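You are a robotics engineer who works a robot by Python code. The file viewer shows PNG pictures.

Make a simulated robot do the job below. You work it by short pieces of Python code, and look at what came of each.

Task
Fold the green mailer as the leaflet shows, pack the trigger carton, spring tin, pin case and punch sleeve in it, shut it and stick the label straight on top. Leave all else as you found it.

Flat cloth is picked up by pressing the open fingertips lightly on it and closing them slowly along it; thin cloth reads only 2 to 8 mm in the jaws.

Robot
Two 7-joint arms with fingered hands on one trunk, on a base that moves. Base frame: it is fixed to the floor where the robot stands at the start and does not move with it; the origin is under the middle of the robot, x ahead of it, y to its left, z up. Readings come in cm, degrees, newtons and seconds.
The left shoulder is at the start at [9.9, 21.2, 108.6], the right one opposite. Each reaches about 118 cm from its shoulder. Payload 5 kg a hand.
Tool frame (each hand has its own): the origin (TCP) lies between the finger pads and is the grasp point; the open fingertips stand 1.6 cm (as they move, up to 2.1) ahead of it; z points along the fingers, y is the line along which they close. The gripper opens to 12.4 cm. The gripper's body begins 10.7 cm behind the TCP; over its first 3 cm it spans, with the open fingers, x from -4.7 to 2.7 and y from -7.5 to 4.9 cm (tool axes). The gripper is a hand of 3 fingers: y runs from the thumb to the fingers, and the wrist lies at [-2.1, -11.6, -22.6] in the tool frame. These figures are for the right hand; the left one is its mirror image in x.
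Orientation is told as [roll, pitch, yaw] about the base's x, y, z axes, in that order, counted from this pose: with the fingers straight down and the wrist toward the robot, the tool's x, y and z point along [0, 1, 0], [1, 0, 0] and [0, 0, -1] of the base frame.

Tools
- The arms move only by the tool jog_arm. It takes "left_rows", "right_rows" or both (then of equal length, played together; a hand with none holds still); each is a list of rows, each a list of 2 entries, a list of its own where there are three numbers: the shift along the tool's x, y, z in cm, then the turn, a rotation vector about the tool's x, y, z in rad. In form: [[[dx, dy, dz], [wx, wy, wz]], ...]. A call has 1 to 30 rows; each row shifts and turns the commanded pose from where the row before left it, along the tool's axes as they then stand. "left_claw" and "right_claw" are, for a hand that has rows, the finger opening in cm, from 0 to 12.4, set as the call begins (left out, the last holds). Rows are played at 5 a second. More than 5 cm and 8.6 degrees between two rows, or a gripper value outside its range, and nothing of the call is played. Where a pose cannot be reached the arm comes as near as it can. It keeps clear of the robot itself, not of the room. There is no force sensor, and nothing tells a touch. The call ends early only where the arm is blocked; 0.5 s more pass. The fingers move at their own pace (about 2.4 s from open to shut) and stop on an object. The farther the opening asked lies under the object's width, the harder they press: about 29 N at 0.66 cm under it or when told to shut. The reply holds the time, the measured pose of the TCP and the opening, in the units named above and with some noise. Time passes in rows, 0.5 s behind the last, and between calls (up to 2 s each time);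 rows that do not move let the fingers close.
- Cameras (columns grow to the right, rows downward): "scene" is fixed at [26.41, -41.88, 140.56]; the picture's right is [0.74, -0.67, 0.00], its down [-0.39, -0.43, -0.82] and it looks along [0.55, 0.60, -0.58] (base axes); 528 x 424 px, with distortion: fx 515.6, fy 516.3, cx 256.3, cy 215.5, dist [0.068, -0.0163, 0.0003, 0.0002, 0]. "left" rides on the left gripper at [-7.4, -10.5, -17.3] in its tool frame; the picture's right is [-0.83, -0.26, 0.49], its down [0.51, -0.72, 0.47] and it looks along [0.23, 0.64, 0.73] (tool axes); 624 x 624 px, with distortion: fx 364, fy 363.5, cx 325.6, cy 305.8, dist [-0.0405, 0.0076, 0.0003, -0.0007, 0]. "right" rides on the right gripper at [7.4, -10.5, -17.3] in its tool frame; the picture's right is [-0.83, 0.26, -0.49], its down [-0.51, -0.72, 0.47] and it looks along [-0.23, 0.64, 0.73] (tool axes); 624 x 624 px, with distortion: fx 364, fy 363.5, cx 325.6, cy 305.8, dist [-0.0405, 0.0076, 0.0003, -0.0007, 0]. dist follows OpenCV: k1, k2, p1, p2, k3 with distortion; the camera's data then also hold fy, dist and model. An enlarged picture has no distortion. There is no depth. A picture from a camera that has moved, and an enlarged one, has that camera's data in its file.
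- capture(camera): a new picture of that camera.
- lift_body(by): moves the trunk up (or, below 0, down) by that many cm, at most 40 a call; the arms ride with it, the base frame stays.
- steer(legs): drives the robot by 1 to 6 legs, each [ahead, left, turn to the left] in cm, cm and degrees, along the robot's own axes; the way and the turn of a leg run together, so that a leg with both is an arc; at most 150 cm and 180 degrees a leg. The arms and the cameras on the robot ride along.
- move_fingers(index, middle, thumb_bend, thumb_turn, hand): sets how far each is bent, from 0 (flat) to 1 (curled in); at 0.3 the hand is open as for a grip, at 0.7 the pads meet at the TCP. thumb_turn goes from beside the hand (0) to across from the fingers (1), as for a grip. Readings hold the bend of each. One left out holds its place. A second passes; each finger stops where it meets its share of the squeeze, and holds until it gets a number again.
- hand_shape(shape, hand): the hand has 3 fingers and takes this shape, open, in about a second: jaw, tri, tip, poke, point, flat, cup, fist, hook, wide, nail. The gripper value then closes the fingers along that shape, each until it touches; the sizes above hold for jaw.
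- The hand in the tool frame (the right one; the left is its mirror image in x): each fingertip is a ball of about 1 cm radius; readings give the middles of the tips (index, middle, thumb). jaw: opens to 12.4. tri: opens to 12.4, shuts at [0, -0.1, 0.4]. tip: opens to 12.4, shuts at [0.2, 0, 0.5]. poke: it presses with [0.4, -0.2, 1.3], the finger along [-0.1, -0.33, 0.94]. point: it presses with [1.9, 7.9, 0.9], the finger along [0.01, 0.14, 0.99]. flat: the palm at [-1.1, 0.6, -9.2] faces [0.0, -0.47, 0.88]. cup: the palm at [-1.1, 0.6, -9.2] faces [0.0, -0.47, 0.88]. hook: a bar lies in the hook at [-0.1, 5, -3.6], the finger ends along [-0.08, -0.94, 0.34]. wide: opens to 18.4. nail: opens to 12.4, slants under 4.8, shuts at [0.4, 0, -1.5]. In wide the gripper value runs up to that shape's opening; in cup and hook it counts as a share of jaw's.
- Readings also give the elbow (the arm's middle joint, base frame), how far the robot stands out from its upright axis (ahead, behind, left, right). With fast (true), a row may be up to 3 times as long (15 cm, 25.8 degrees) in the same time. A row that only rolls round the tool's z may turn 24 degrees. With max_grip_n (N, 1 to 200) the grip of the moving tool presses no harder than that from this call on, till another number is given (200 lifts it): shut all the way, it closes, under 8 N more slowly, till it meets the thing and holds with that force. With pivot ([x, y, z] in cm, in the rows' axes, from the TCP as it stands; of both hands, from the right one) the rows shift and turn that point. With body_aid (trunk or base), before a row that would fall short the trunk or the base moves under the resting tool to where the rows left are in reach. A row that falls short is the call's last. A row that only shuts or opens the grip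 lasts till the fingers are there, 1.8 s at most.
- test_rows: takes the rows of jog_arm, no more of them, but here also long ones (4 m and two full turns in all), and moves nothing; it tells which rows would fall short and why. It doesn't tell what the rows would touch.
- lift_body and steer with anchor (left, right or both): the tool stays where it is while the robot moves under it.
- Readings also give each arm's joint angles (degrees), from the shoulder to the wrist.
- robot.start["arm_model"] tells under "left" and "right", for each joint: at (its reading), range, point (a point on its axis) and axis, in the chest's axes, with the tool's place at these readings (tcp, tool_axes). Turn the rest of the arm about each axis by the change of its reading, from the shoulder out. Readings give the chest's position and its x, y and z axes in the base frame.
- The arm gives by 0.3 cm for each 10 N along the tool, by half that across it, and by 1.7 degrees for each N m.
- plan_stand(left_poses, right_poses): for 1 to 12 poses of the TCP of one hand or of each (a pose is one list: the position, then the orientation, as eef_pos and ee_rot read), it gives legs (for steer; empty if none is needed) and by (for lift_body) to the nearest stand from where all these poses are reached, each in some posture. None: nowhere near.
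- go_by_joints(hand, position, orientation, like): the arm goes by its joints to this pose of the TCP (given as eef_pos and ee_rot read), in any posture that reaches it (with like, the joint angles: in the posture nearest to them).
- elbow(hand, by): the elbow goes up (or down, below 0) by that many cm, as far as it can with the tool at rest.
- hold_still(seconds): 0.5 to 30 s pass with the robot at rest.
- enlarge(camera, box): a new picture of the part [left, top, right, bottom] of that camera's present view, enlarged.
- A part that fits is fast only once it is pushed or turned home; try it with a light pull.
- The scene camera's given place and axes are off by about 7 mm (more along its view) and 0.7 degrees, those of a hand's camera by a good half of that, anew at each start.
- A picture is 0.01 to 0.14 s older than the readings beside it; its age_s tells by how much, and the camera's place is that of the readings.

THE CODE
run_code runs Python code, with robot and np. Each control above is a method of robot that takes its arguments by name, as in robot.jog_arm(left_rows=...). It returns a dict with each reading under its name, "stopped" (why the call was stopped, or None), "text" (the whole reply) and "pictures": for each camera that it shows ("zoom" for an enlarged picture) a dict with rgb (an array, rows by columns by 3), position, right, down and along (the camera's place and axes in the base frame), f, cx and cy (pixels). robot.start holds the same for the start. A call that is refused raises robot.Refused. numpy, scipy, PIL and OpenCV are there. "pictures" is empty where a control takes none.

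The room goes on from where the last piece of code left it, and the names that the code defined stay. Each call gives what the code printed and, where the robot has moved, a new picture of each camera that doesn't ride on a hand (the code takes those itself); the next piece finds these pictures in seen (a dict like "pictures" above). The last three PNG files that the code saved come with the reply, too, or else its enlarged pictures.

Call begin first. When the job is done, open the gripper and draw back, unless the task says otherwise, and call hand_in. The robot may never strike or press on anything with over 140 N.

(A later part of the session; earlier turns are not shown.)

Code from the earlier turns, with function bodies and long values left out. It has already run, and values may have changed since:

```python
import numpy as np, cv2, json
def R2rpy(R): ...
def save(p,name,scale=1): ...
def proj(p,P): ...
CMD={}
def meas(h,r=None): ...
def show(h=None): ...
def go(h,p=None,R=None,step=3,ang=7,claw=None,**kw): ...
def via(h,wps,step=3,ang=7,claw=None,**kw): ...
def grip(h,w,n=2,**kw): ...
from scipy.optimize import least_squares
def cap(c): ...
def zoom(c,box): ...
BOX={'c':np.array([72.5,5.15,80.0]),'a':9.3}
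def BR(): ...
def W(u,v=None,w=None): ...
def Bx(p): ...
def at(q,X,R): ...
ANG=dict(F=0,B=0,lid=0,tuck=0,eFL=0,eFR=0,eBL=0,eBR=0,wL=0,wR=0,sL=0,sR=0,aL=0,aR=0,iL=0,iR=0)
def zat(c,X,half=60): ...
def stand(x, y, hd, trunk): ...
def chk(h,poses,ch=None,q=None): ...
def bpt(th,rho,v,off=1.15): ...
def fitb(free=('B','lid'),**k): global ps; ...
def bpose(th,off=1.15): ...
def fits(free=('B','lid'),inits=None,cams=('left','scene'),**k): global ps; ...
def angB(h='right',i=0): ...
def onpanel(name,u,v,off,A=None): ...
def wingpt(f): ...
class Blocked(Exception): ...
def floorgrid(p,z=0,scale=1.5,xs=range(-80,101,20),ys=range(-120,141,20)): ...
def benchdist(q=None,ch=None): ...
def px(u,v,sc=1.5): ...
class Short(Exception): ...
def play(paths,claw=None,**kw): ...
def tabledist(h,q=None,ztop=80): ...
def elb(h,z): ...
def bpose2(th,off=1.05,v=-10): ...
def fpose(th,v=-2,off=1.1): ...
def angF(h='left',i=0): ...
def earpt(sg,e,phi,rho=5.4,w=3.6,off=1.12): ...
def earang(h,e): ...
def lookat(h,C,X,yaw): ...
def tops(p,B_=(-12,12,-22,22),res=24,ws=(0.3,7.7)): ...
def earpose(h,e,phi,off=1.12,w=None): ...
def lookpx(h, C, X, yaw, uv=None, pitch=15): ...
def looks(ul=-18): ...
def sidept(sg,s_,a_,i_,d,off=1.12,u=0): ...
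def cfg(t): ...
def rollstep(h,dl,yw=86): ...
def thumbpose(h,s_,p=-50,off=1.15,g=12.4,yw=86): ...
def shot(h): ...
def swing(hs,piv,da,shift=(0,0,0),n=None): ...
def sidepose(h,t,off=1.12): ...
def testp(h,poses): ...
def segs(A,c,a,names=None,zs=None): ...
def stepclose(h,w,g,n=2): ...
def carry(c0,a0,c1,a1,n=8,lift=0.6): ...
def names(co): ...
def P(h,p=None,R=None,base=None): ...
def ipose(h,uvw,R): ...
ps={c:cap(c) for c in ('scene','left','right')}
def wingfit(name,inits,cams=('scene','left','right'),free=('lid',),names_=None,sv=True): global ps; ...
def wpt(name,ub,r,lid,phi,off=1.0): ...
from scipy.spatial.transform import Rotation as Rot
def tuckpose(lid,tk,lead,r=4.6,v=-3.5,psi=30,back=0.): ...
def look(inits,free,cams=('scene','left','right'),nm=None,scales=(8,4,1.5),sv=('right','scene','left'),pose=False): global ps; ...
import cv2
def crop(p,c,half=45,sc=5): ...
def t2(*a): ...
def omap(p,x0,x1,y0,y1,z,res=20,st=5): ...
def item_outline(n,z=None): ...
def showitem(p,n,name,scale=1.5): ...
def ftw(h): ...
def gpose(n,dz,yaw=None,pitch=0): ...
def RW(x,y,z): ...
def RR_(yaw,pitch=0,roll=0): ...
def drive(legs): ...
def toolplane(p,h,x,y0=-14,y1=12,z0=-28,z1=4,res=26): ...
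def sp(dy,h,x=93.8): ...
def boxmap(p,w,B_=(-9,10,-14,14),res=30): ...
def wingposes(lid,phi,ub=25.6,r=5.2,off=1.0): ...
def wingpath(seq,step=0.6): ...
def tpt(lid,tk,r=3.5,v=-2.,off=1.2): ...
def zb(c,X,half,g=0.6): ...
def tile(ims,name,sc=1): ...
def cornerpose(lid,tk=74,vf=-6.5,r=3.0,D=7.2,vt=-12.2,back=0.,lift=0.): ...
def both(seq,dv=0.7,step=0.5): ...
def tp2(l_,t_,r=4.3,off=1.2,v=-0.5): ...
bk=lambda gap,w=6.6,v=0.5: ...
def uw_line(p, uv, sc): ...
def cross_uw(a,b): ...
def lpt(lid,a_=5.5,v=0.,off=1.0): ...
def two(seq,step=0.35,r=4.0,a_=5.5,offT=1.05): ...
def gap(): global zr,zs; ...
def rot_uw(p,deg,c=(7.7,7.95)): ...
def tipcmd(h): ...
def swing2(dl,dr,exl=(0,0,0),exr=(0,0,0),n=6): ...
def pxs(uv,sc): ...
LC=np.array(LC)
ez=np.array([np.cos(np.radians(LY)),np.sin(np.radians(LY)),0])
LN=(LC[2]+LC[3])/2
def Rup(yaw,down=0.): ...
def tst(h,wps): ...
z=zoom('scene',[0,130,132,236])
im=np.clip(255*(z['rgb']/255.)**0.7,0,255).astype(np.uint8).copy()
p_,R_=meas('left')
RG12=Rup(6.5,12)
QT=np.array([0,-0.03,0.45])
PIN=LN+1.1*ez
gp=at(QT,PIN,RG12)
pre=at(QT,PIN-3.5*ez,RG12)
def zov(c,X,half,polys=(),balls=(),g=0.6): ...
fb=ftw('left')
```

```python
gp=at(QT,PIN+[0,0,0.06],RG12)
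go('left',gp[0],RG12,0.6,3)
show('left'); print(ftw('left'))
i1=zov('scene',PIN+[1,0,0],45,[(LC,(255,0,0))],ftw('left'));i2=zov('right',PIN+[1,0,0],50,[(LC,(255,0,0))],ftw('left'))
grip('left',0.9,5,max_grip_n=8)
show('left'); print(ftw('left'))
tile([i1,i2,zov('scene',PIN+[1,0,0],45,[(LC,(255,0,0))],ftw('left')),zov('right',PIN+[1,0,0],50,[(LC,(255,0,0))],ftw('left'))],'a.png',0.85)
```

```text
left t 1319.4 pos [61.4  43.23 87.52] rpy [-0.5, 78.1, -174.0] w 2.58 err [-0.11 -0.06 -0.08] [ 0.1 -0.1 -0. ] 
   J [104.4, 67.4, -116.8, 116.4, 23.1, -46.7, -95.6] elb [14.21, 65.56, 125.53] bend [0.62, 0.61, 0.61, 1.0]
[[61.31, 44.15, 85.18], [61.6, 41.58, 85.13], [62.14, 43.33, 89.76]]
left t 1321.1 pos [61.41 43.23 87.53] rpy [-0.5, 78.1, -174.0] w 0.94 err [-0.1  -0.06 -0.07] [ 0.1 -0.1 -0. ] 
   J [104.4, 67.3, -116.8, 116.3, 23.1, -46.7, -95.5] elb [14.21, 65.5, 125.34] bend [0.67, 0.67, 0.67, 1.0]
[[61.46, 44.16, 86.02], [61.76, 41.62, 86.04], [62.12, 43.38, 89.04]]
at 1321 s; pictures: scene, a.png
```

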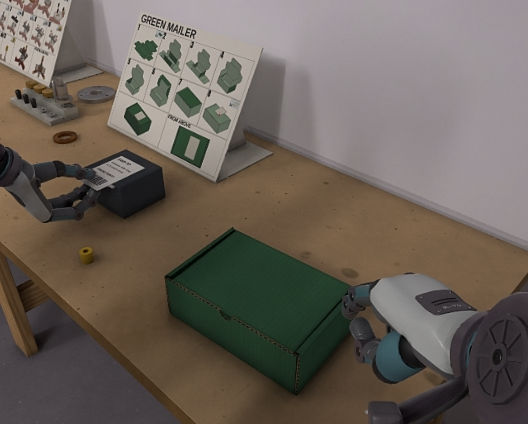

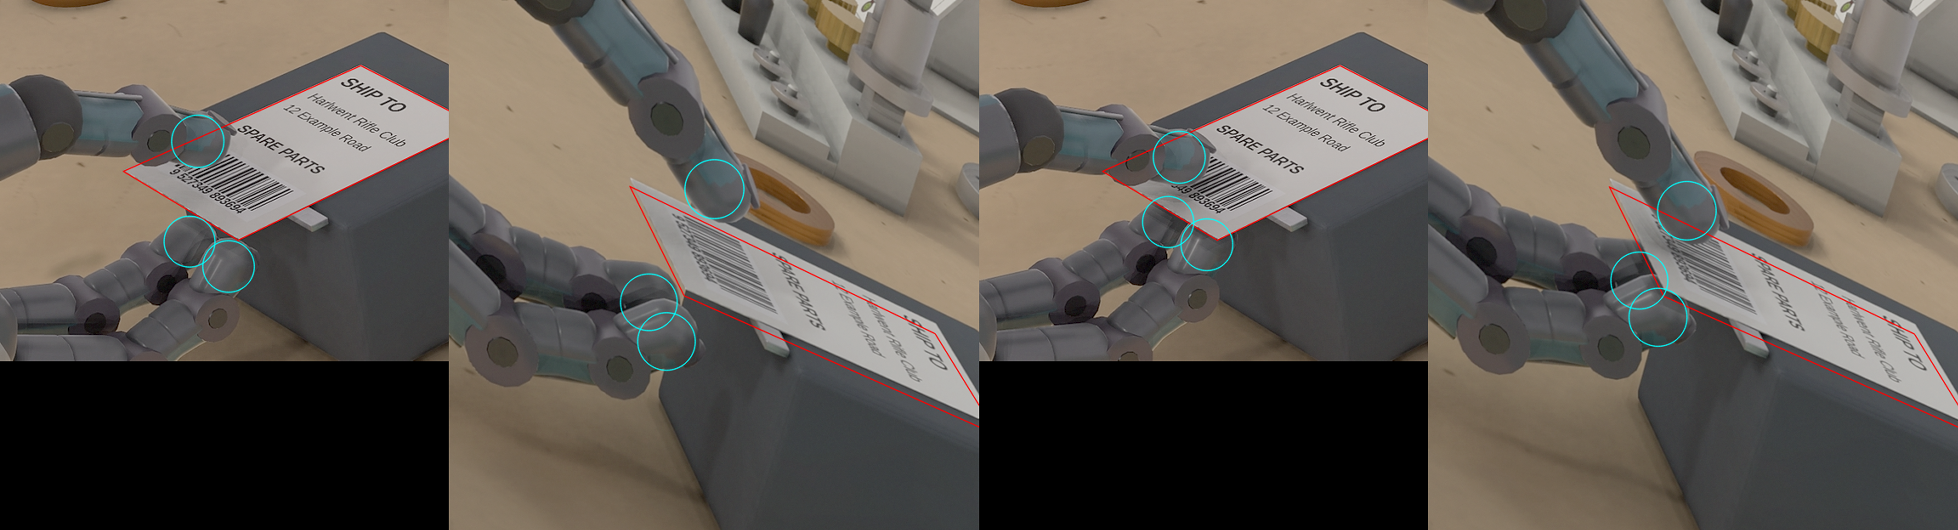

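```python
go('left',gp[0]+0.35*ez,RG12,0.3,3)
grip('left',0,8,max_grip_n=8)
show('left'); print(ftw('left'))
tile([zov('scene',PIN+[4,0,0],55,[(LC,(255,0,0))],ftw('left')),zov('right',PIN+[4,0,0],55,[(LC,(255,0,0))],ftw('left')),zov('left',PIN+[3,0,0],100,[(LC,(255,0,0))],ftw('left'))],'a.png')
```

```text
left t 1323.9 pos [61.8  43.49 87.64] rpy [-0.4, 78.1, -174.0] w 0.05 err [-0.06  0.16  0.04] [ 0.1 -0.1 -0.1] 
   J [104.5, 67.1, -116.7, 115.9, 23.4, -46.6, -95.7] elb [14.91, 65.23, 125.46] bend [0.71, 0.7, 0.71, 1.0]
[[61.93, 44.38, 86.85], [62.16, 41.9, 86.77], [62.27, 43.54, 88.44]]
at 1324 s; pictures: scene, a.png
```

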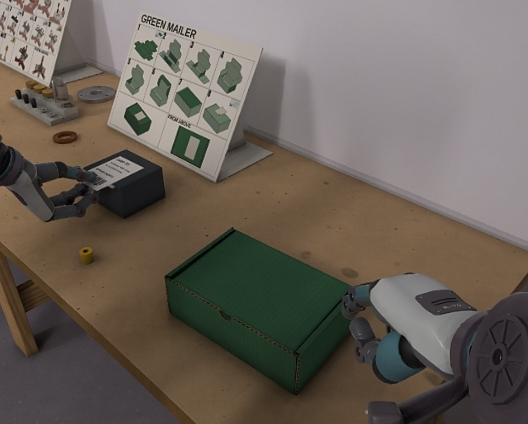

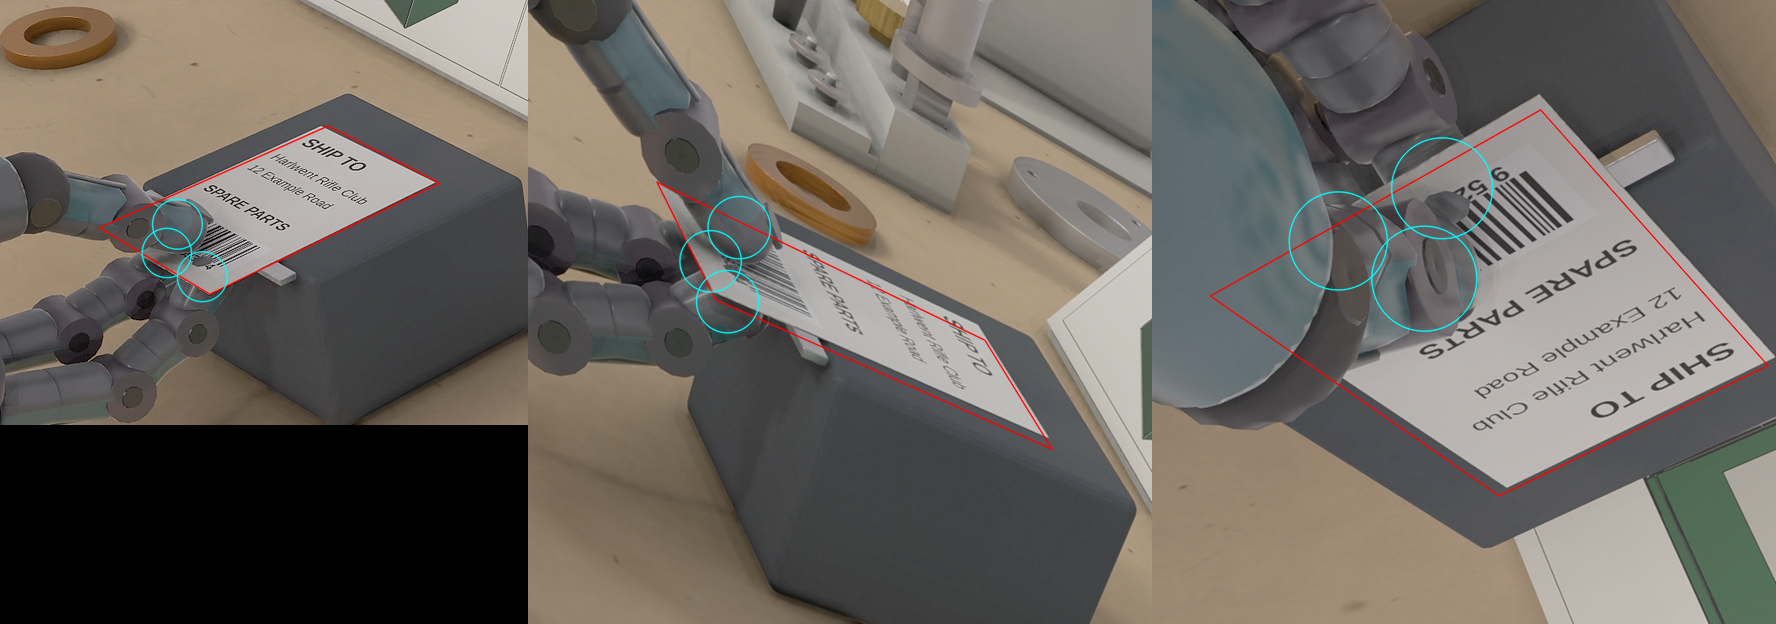

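```python
go('left',CMD['left'][0]-1.5*ez+[0,0,0.8],RG12,0.25,3)
show('left'); print(ftw('left'))
tile([zov('scene',PIN+[4,0,0],55,[(LC,(255,0,0))]),zov('right',PIN+[4,0,0],55,[(LC,(255,0,0))]),zov('left',PIN+[3,0,0],100,[(LC,(255,0,0))])],'a.png')
```

```text
left t 1325.7 pos [60.3  43.24 88.46] rpy [-0.3, 78.1, -173.9] w 0.05 err [-0.07  0.08  0.06] [ 0.1 -0.1 -0.1] 
   J [107.4, 68.7, -119.0, 118.9, 23.1, -47.5, -95.1] elb [13.52, 65.62, 125.8] bend [0.71, 0.7, 0.71, 1.0]
[[60.43, 44.13, 87.67], [60.66, 41.65, 87.59], [60.77, 43.29, 89.26]]
at 1326 s; pictures: scene, a.png
```

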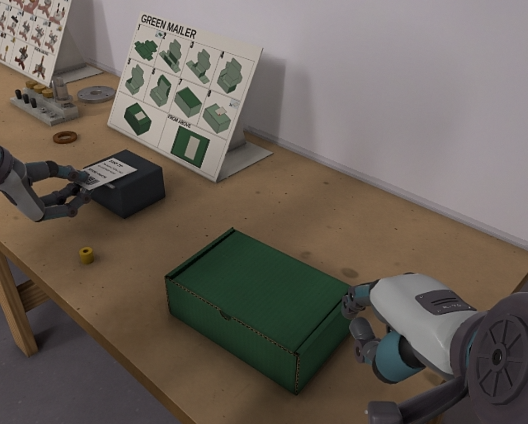

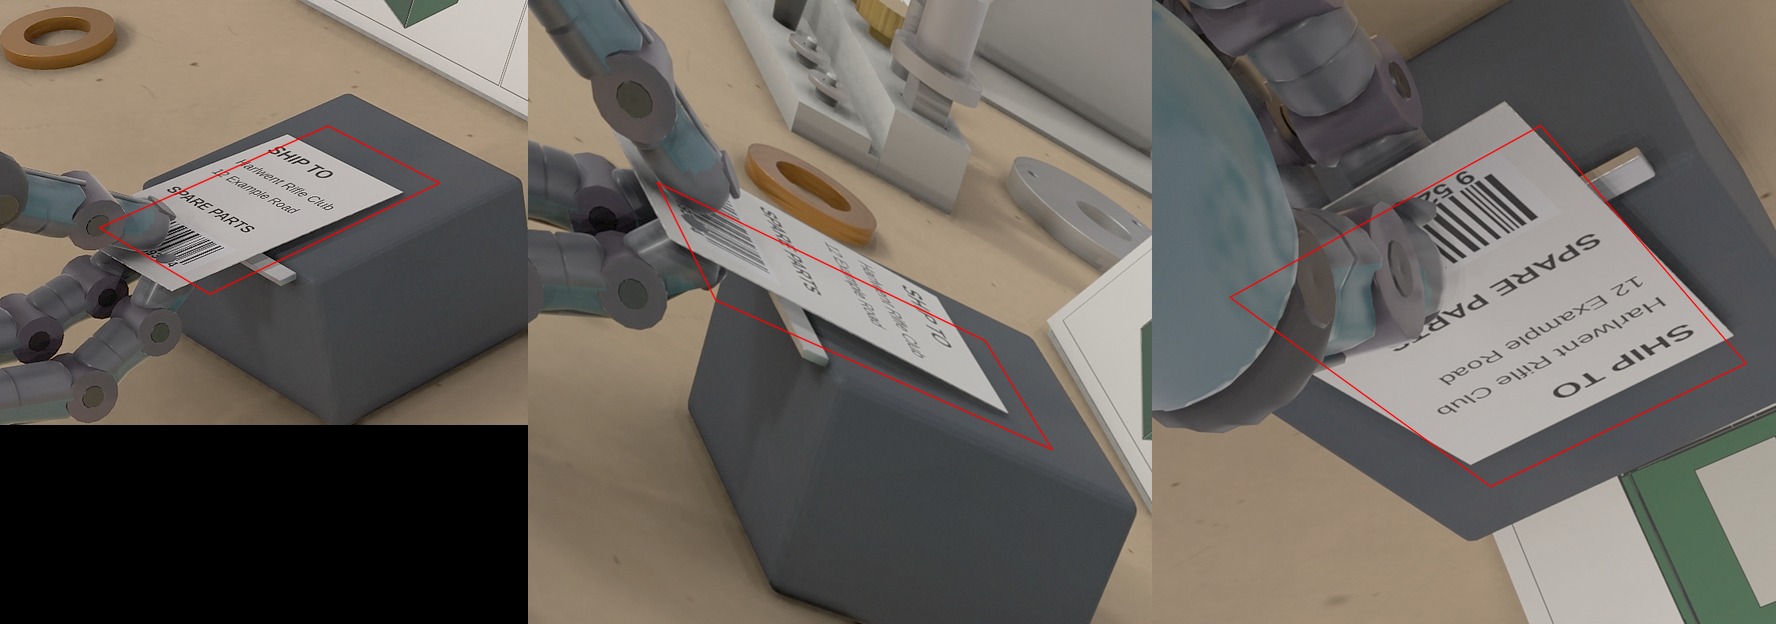

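```python
go('left',CMD['left'][0]-1.0*ez+[0,0,3],RG12,0.5,3)
go('left',CMD['left'][0]+[0,0,4],RG12,1,3)
show('left'); print(ftw('left'))
Xc=CMD['left'][0]+5*ez
tile([zov('scene',Xc,60),zov('right',Xc,60),zov('left',Xc,120)],'a.png')
```

```text
left t 1328.8 pos [59.32 42.96 95.48] rpy [-0.4, 77.9, -174.0] w 0.0 err [-0.05 -0.09  0.08] [ 0.1  0.1 -0.1] 
   J [113.1, 73.0, -116.7, 124.6, 31.8, -51.6, -102.5] elb [10.38, 67.01, 127.88] bend [0.7, 0.71, 0.7, 1.0]
[[59.51, 43.8, 94.73], [59.69, 41.42, 94.64], [59.79, 43.01, 96.28]]
at 1329 s; pictures: scene, a.png
```

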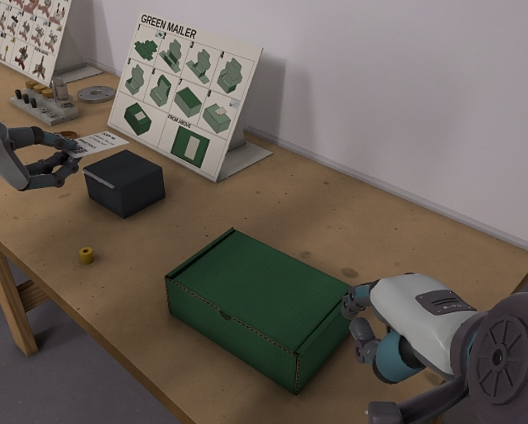

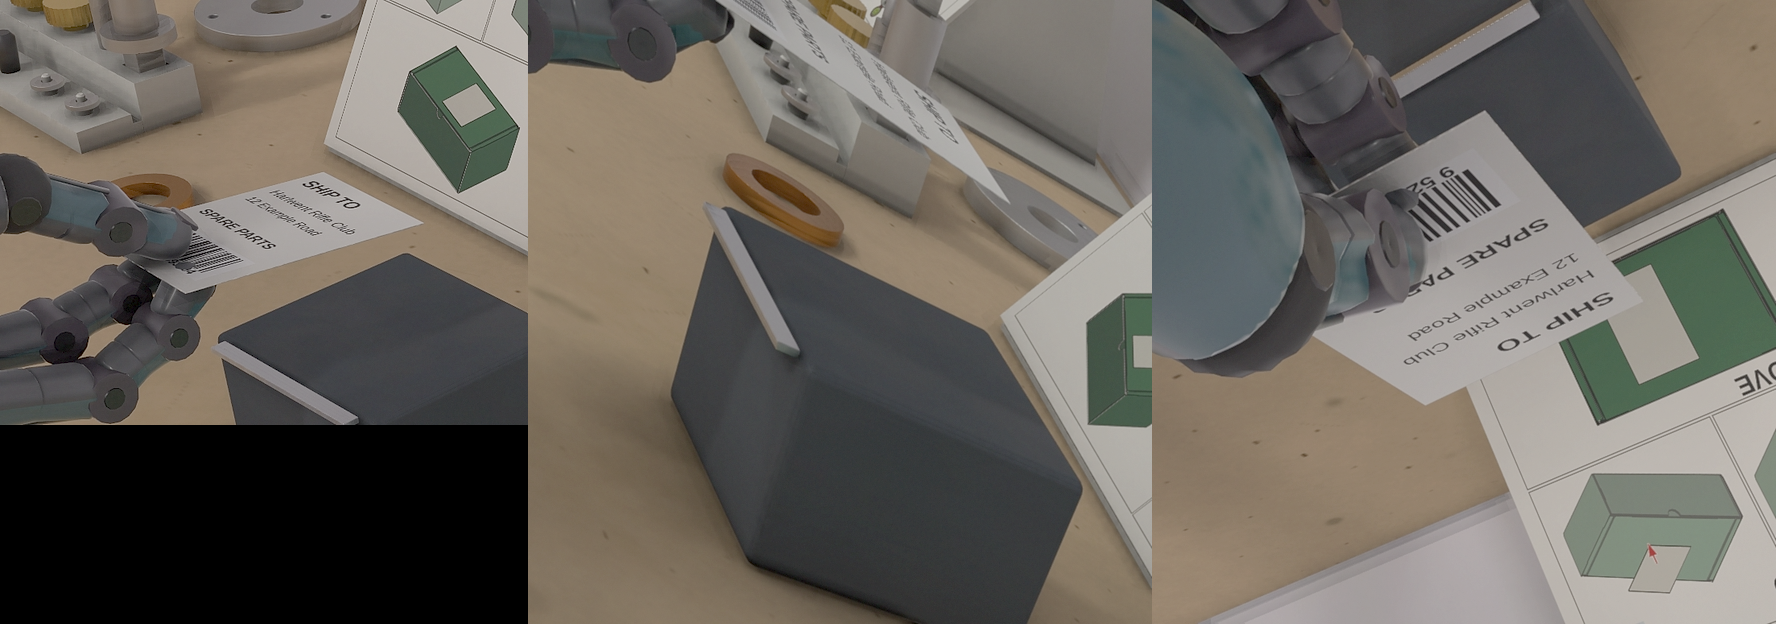

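```python
zs_,zr_,zl_=zat('scene',Xc,60),zat('right',Xc,60),zat('left',Xc,120)
LL,LWd=11.45,7.65
LM=np.array([[LL/2,LWd/2,0],[LL/2,-LWd/2,0],[-LL/2,-LWd/2,0],[-LL/2,LWd/2,0]])  # farL, farR, nearR, nearL
ob=[(zs_,0,(323,172)),(zs_,1,(422,223)),(zs_,2,(189,293)),(zl_,3,(333,111)),(zl_,0,(490,299)),(zl_,1,(273,405)),(zr_,1,(478,201))]
def labfit(ob,c0,R_0_,wts=None):
    def f_(x):
        Rr=Rot.from_rotvec(x[3:]).as_matrix()@R_0_; Q=x[:3]+LM@Rr.T
        o=[]
        for k,(z,i,uv) in enumerate(ob):
            d_=np.dot(Q[i]-z['position'],z['along'])
            o+=list((np.array(proj(z,Q[i]))[0,:2]-uv)*d_/z['f']*(1 if wts is None else wts[k]))
        return o
    s_=least_squares(f_,np.r_[c0,0,0,0]); Rr=Rot.from_rotvec(s_.x[3:]).as_matrix()@R_0_
    print('res cm',np.round(s_.fun,2)); return s_.x[:3],Rr
cL,RLb=labfit(ob,Xc,Rot.from_euler('zy',[6.5,0],degrees=True).as_matrix())
print(cL,Rot.from_matrix(RLb).as_euler('xyz',degrees=True))
p_,R_=meas('left'); LT=(R_.T@(cL-p_),R_.T@RLb); print(LT); print((cL+LM@RLb.T-p_)@R_)
```

```text
res cm [-0.12 -0.03 -0.   -0.12 -0.25 -0.02 -0.07 -0.03 -0.01  0.01  0.01  0.07  0.14  0.29]
[63.85 43.52 94.93] [-1.68  5.3   4.71]
(array([-0.05, -0.42,  4.58]), array([[ 0.03, -1.  , -0.03],
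       [-0.12,  0.02, -0.99],
       [ 0.99,  0.03, -0.12]]))
[[-3.71 -1.01 10.39]
 [ 3.94 -1.19 10.14]
 [ 3.6   0.16 -1.22]
 [-4.04  0.35 -0.98]]
at 1329 s; pictures: 2239_zoom.png, 2242_zoom.png, 2245_zoom.png
```

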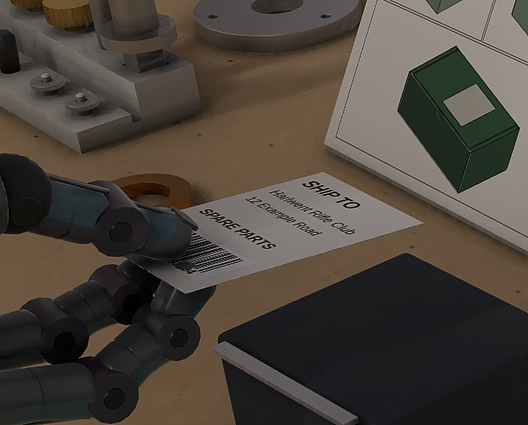

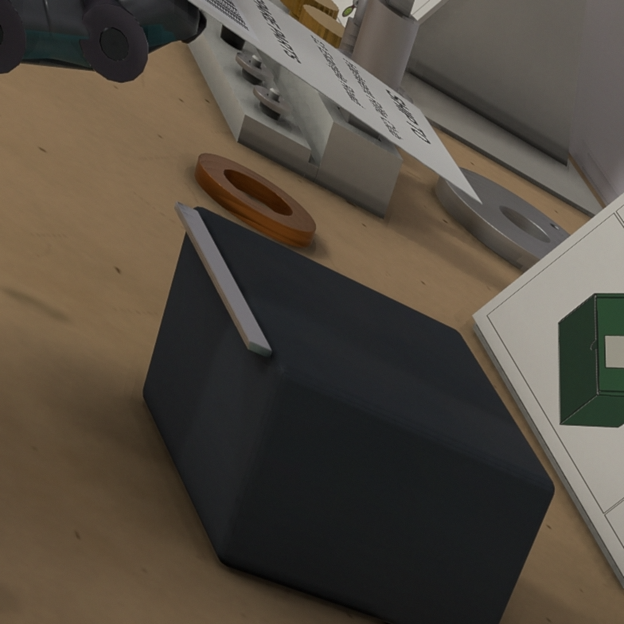

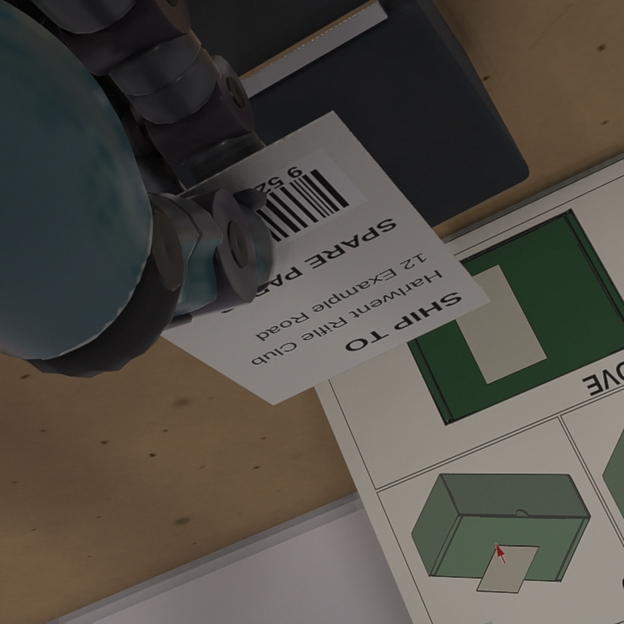

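```python
def labpose(far,tau,yaw=0,roll=0):
    Rl=BR()@Rot.from_euler('xyz',[roll,tau,yaw],degrees=True).as_matrix()
    c_=W(*far)-Rl@np.array([LL/2,0,0])
    Rt=Rl@LT[1].T
    return (c_-Rt@LT[0],Rt)
LY0=labpose((5.67,-2,8.1),26); HOV=labpose((5.67,-2,12.1),26)
print(Bx(LY0[0]),R2rpy(LY0[1]))
wp_=[(np.array([58,30,98.]),Rup(8,18)),(HOV[0]+[0,0,2],HOV[1]),HOV]
t_=tst('left',wp_+[LY0,(LY0[0]+BR()@[-6,0,0],LY0[1])]); print(t_)
chk('left',wp_+[LY0,(LY0[0]+BR()@[-6,0,0],LY0[1])])
print(robot.start['arm_model']['left'])
```

```text
[-3.56 -2.19 12.73] [  -4.03   57.17 -172.88]
every row is in reach
left fingertips at the last pose, as now bent (base frame): [[57.2, -3.2, 91.9], [57.5, -5.5, 91.8], [58.0, -3.9, 93.3]]
   left [ 115.   59. -113.  131.   41.  -68.  -92.] e 0.0 elb [ 21.  63. 129.] wrist [ 41.  25. 116.]
   left [ 113.   15. -102.  105.   68.  -83.  -82.] e 0.0 elb [ 44.  34. 129.] wrist [ 51.  -8. 121.]
   left [ 111.   15. -103.  105.   66.  -82.  -81.] e 0.0 elb [ 44.  34. 128.] wrist [ 51.  -8. 119.]
   left [ 109.   14. -105.  103.   63.  -80.  -81.] e 0.0 elb [ 44.  34. 126.] wrist [ 51.  -8. 115.]
   left [ 109.   14. -105.  111.   62.  -84.  -74.] e 0.0 elb [ 44.  34. 126.] wrist [ 45.  -9. 115.]
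{'at': [60.22, 53.33, 3.48, 127.79, 54.43, -102.58, 28.31], 'range': [[-66.0, 170.0], [-23.0, 147.0], [-147.0, 147.0], [2.0, 144.0], [-164.0, 164.0], [-115.0, 115.0], [-172.0, 172.0]], 'point': [[2.0, 12.79, 0.0], [2.0, 21.17, 0.0], [9.44, 32.68, -4.26], [28.43, 59.67, -10.99], [31.47, 55.49, 2.64], [32.69, 41.59, 29.23], [37.96, 41.59, 27.64]], 'axis': [[0.0, -1.0, 0.0], [0.4966, 0.0, 0.868], [-0.5184, -0.8021, 0.2966], [0.725, -0.5961, -0.3449], [-0.0407, 0.4629, -0.8855], [-0.1375, -0.8804, -0.4539], [-0.9571, 0.0, 0.2899]], 'slides': [False, False, False, False, False, False, False], 'tcp': [55.35, 39.46, 17.85], 'tool_axes': [[0.0, 1.0, -0.0001], [0.8075, 0.0001, 0.5899], [0.5899, -0.0001, -0.8075]]}
at 1329 s; pictures: scene
```

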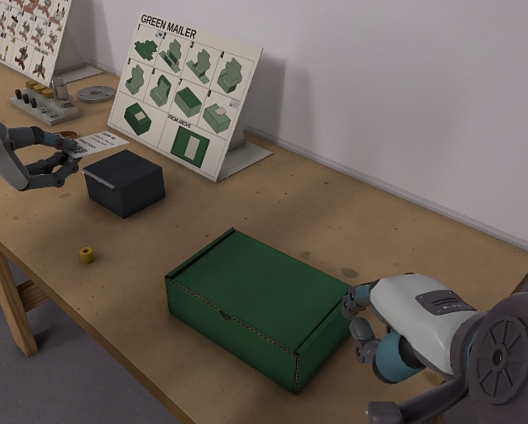

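```python
look({},('lid',),cams=('scene','right'),pose=True,scales=(4,2,1.0),nm=['base','F','B','sL','sR'],sv=())
print(BOX,ANG['lid'])
m1=boxmap(ps['scene'],8.1,(-10,10,-15,15),28); m2=boxmap(ps['right'],8.1,(-10,10,-15,15),28)
save(np.hstack([m1,m2]),'a.png',1)
HOV=labpose((5.67,-2,12.1),26)
via('left',[(np.array([58,30,98.]),Rup(8,18)),(HOV[0]+[0,0,2],HOV[1]),HOV],2,4)
show('left')
l=cap('left'); r_=cap('right'); tile([l['rgb'],r_['rgb']],'b.png',1.3)
```

```text
fit c [66.51 -0.35 80.  ] a 9.28 table [66.31 -5.22] {'lid': 92.0} med 0.28 inl 0.81
{'c': array([66.51, -0.35, 80.  ]), 'a': np.float64(9.28332859699491)} 92.0
left t 1334.3 pos [63.46 -3.14 96.66] rpy [-4.3, 57.3, -173.4] w 0.04 err [ 0.11 -0.05 -0.07] [ 0.2 -0.1  0.1] 
   J [111.9, 14.7, -103.1, 104.8, 66.2, -82.0, -81.8] elb [43.78, 34.41, 128.49] bend [0.71, 0.7, 0.71, 1.0]
at 1334 s; pictures: scene, a.png, b.png
```

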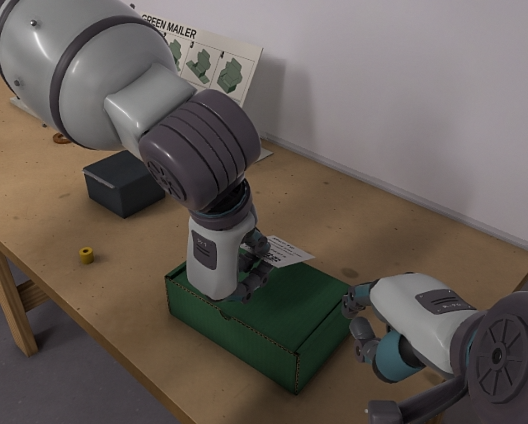

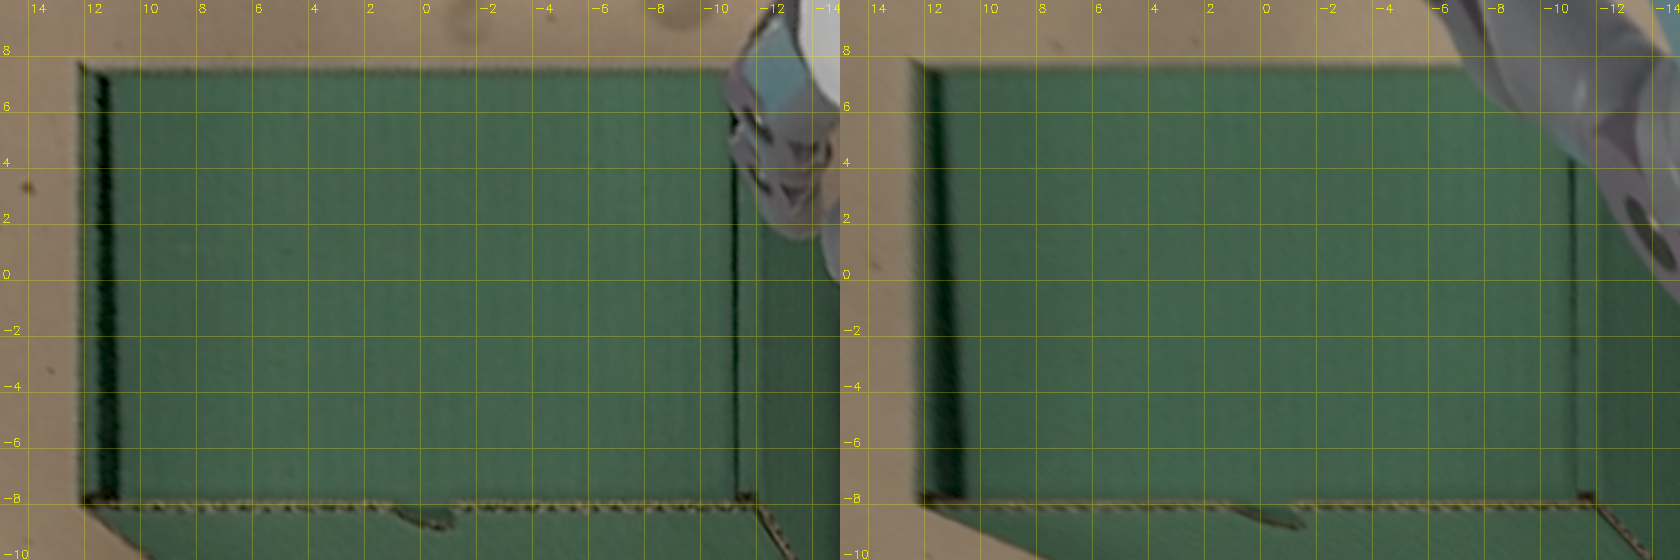

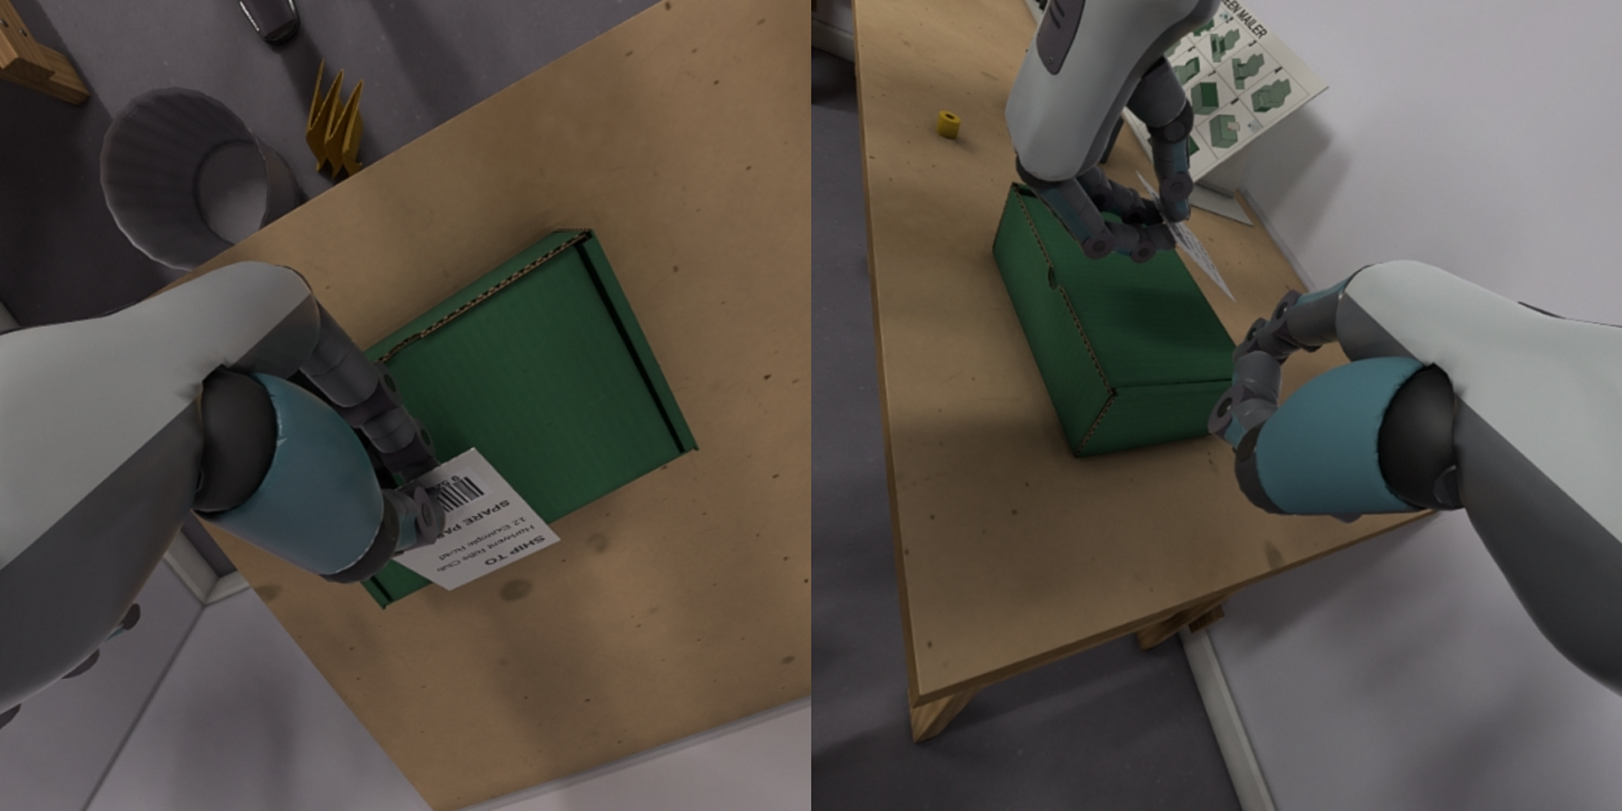

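```python
def labnow():
    p_,R_=meas('left'); c_=p_+R_@LT[0]; Rl=R_@LT[1]; return c_+LM@Rl.T
def zovz(z,polys=(),balls=(),g=0.6):
    im=np.clip(255*(z['rgb']/255.)**g,0,255).astype(np.uint8).copy()
    for Pq,col in polys:
        uv=np.array(proj(z,np.array(Pq)))[:,:2]
        cv2.polylines(im,[np.round(uv*16).astype(np.int32)],True,col,1,cv2.LINE_AA,4)
    for b in balls:
        uv=np.array(proj(z,np.array(b)))[0,:2]; d_=np.dot(np.array(b)-z['position'],z['along'])
        cv2.circle(im,tuple(np.round(uv*16).astype(int)),int(16*z['f']*1.0/d_),(0,255,255),1,cv2.LINE_AA,4)
    return im
Q=labnow(); print(np.array([Bx(q_) for q_ in Q]))
def lidw(u): return 8.2-(7.7-u)*0.045
TGT=np.array([W(u_,v_,lidw(u_)) for u_,v_ in ((5.67,1.83),(5.67,-5.83),(-5.8,-5.83),(-5.8,1.83))])
RIM=np.array([W(u_,v_,8.1) for u_,v_ in ((7.6,12.1),(7.6,-12.1),(-7.95,-12.1),(-7.95,12.1))])
zs_,zr_,zl_=zat('scene',Q.mean(0),55),zat('right',Q.mean(0),75),zat('left',Q.mean(0),110)
pl_=[(Q,(255,0,0)),(TGT,(255,255,0)),(RIM,(0,128,255))]
tile([zovz(z,pl_) for z in (zs_,zr_,zl_)],'a.png')
for z in (zs_,zr_,zl_): print(np.array(proj(z,Q))[:,:2].round(0).tolist())
```

```text
[[ 5.77  1.79 12.06]
 [ 5.78 -5.86 12.04]
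 [-4.52 -5.9  17.04]
 [-4.54  1.75 17.06]]
[[264.0, 149.0], [467.0, 244.0], [272.0, 296.0], [52.0, 184.0]]
[[346.0, 324.0], [466.0, 505.0], [267.0, 307.0], [129.0, 89.0]]
[[524.0, 324.0], [287.0, 442.0], [40.0, 289.0], [347.0, 116.0]]
at 1334 s; pictures: a.png
```

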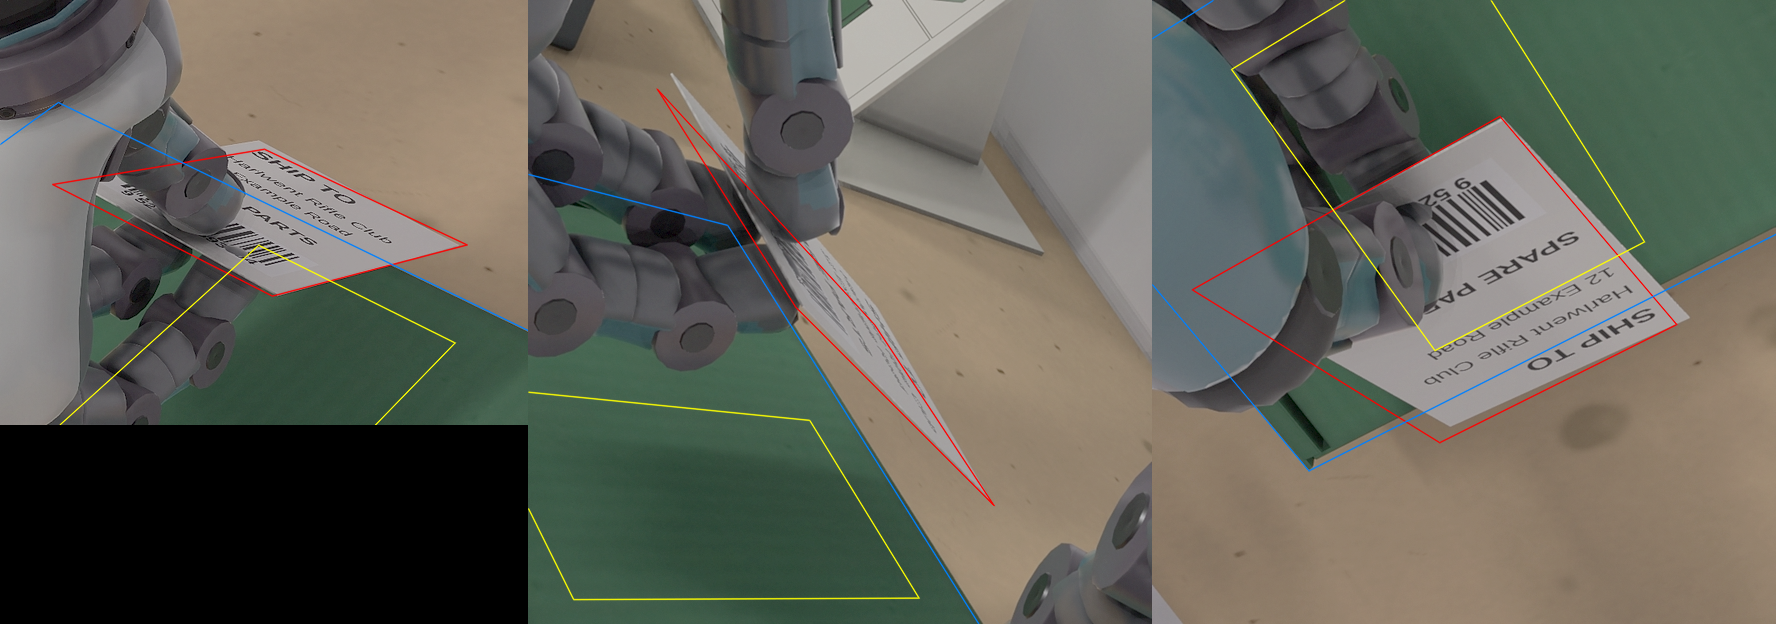

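```python
ob=[(zs_,0,(261,141)),(zs_,1,(462,243)),(zs_,2,(274,293)),(zl_,3,(351,117)),(zl_,0,(538,319)),(zl_,1,(298,427)),(zr_,1,(460,497)),(zr_,3,(143,74)),(zr_,2,(272,308))]
p_,R_=meas('left')
cL,RLb=labfit(ob,p_+R_@LT[0],R_@LT[1])
print(Bx(cL),Rot.from_matrix(BR().T@RLb).as_euler('xyz',degrees=True))
Q=cL+LM@RLb.T; print(np.array([Bx(q_) for q_ in Q]))
LT=(R_.T@(cL-p_),R_.T@RLb);print((Q-p_)@R_)
pl_=[(Q,(255,0,0))]
tile([zovz(z,pl_) for z in (zs_,zr_,zl_)],'a.png')
l=cap('left'); save(boxmap(l,8.1,(-10,12,-15,15),30),'b.png',1)
```

```text
res cm [-0.16  0.   -0.13  0.03 -0.01 -0.01  0.04  0.17 -0.04  0.09 -0.    0.2  -0.07  0.13 -0.13  0.07 -0.02 -0.03]
[ 0.7  -1.87 14.61] [ 2.97 26.82  1.83]
[[ 5.77  2.12 12.21]
 [ 5.84 -5.53 11.85]
 [-4.37 -5.85 17.02]
 [-4.44  1.79 17.37]]
[[-4.04 -1.13 10.33]
 [ 3.61 -1.06 10.3 ]
 [ 3.56  0.1  -1.09]
 [-4.09  0.03 -1.07]]
at 1334 s; pictures: a.png, b.png
```

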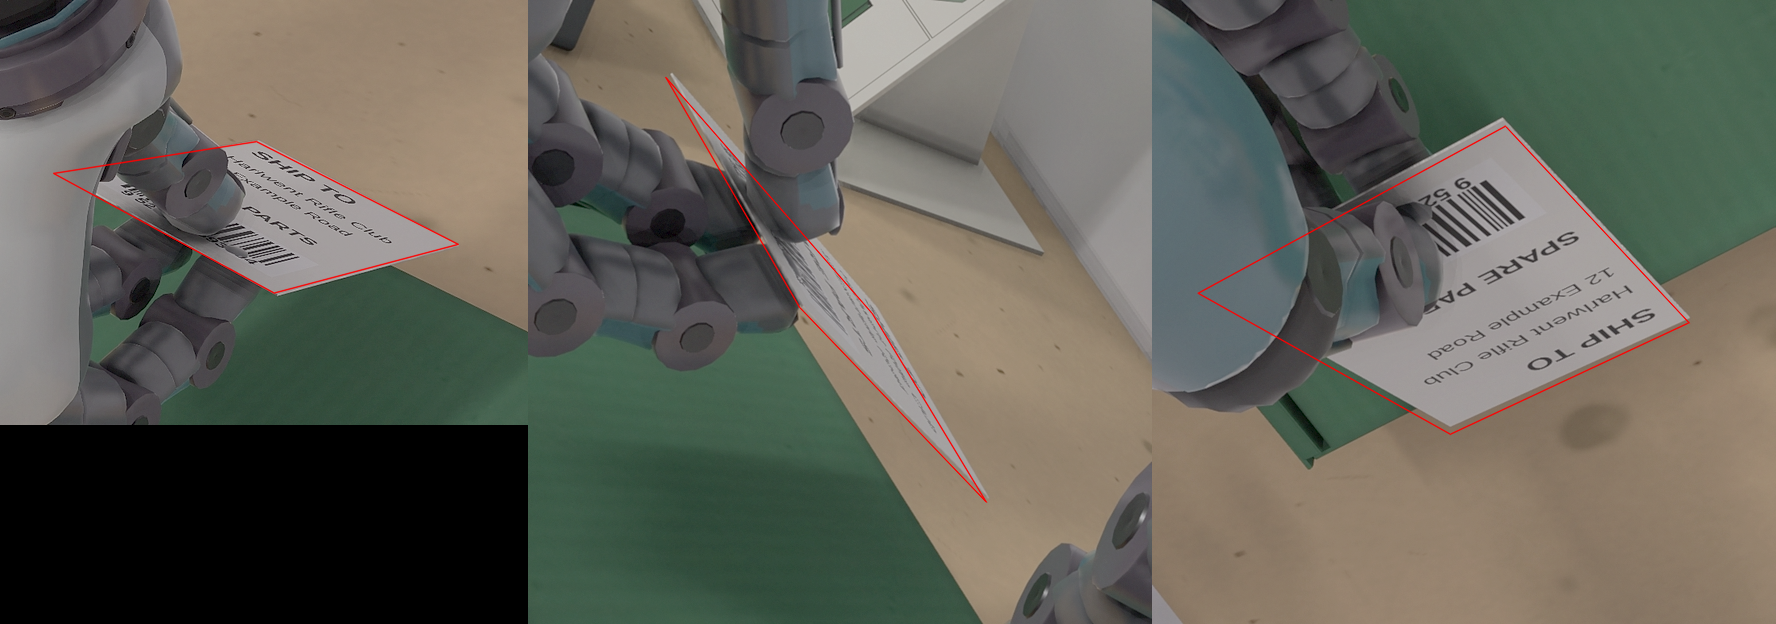

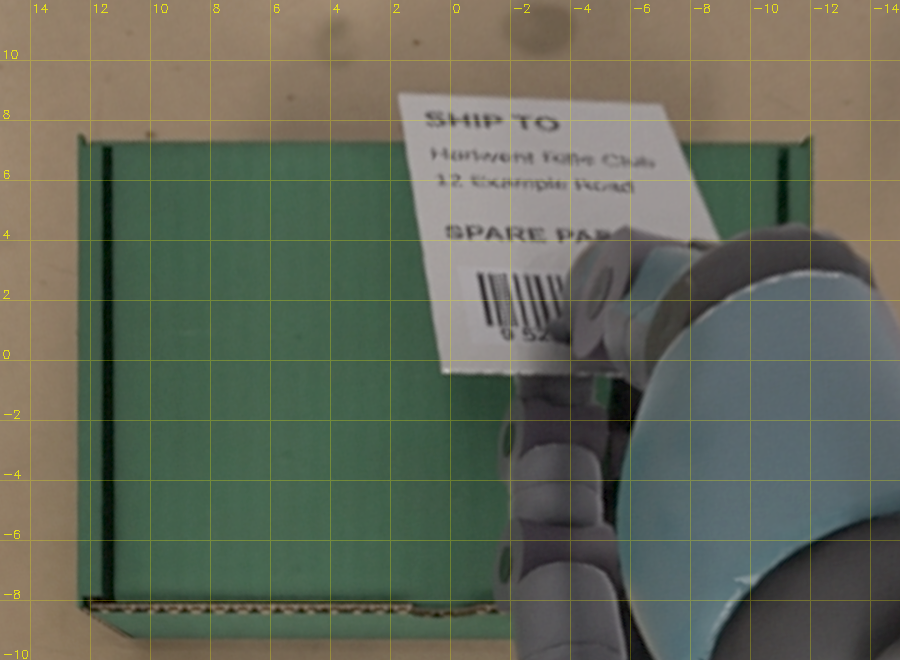

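```python
w_=labpose((5.67,-2,8.9),26.5)
go('left',w_[0],w_[1],0.6,1.5)
show('left')
Q=labnow(); print(np.array([Bx(q_) for q_ in Q]))
zs_,zr_,zl_=zat('scene',Q.mean(0)+[-2,0,0],65),zat('right',Q.mean(0)+[-2,0,0],90),zat('left',Q.mean(0),110)
pl_=[(Q,(255,0,0)),(TGT,(255,255,0)),(RIM,(0,128,255))]
tile([zovz(z,pl_) for z in (zs_,zr_,zl_)],'a.png')
l=cap('left'); s=cap('scene'); save(np.hstack([boxmap(l,8.1,(-10,10,-14,14),30),boxmap(s,8.1,(-10,10,-14,14),30)]),'b.png',1)
```

```text
left t 1336.0 pos [63.14 -3.09 93.53] rpy [0.6, 57.7, -169.6] w 0.03 err [-0.15  0.08  0.04] [0.  0.  0.2] 
   J [109.6, 15.6, -104.7, 105.1, 62.6, -78.1, -80.4] elb [43.58, 35.14, 126.46] bend [0.71, 0.7, 0.71, 1.0]
[[ 5.52  1.95  8.94]
 [ 5.54 -5.7   8.94]
 [-4.71 -5.73 14.05]
 [-4.73  1.92 14.05]]
at 1336 s; pictures: scene, a.png, b.png
```

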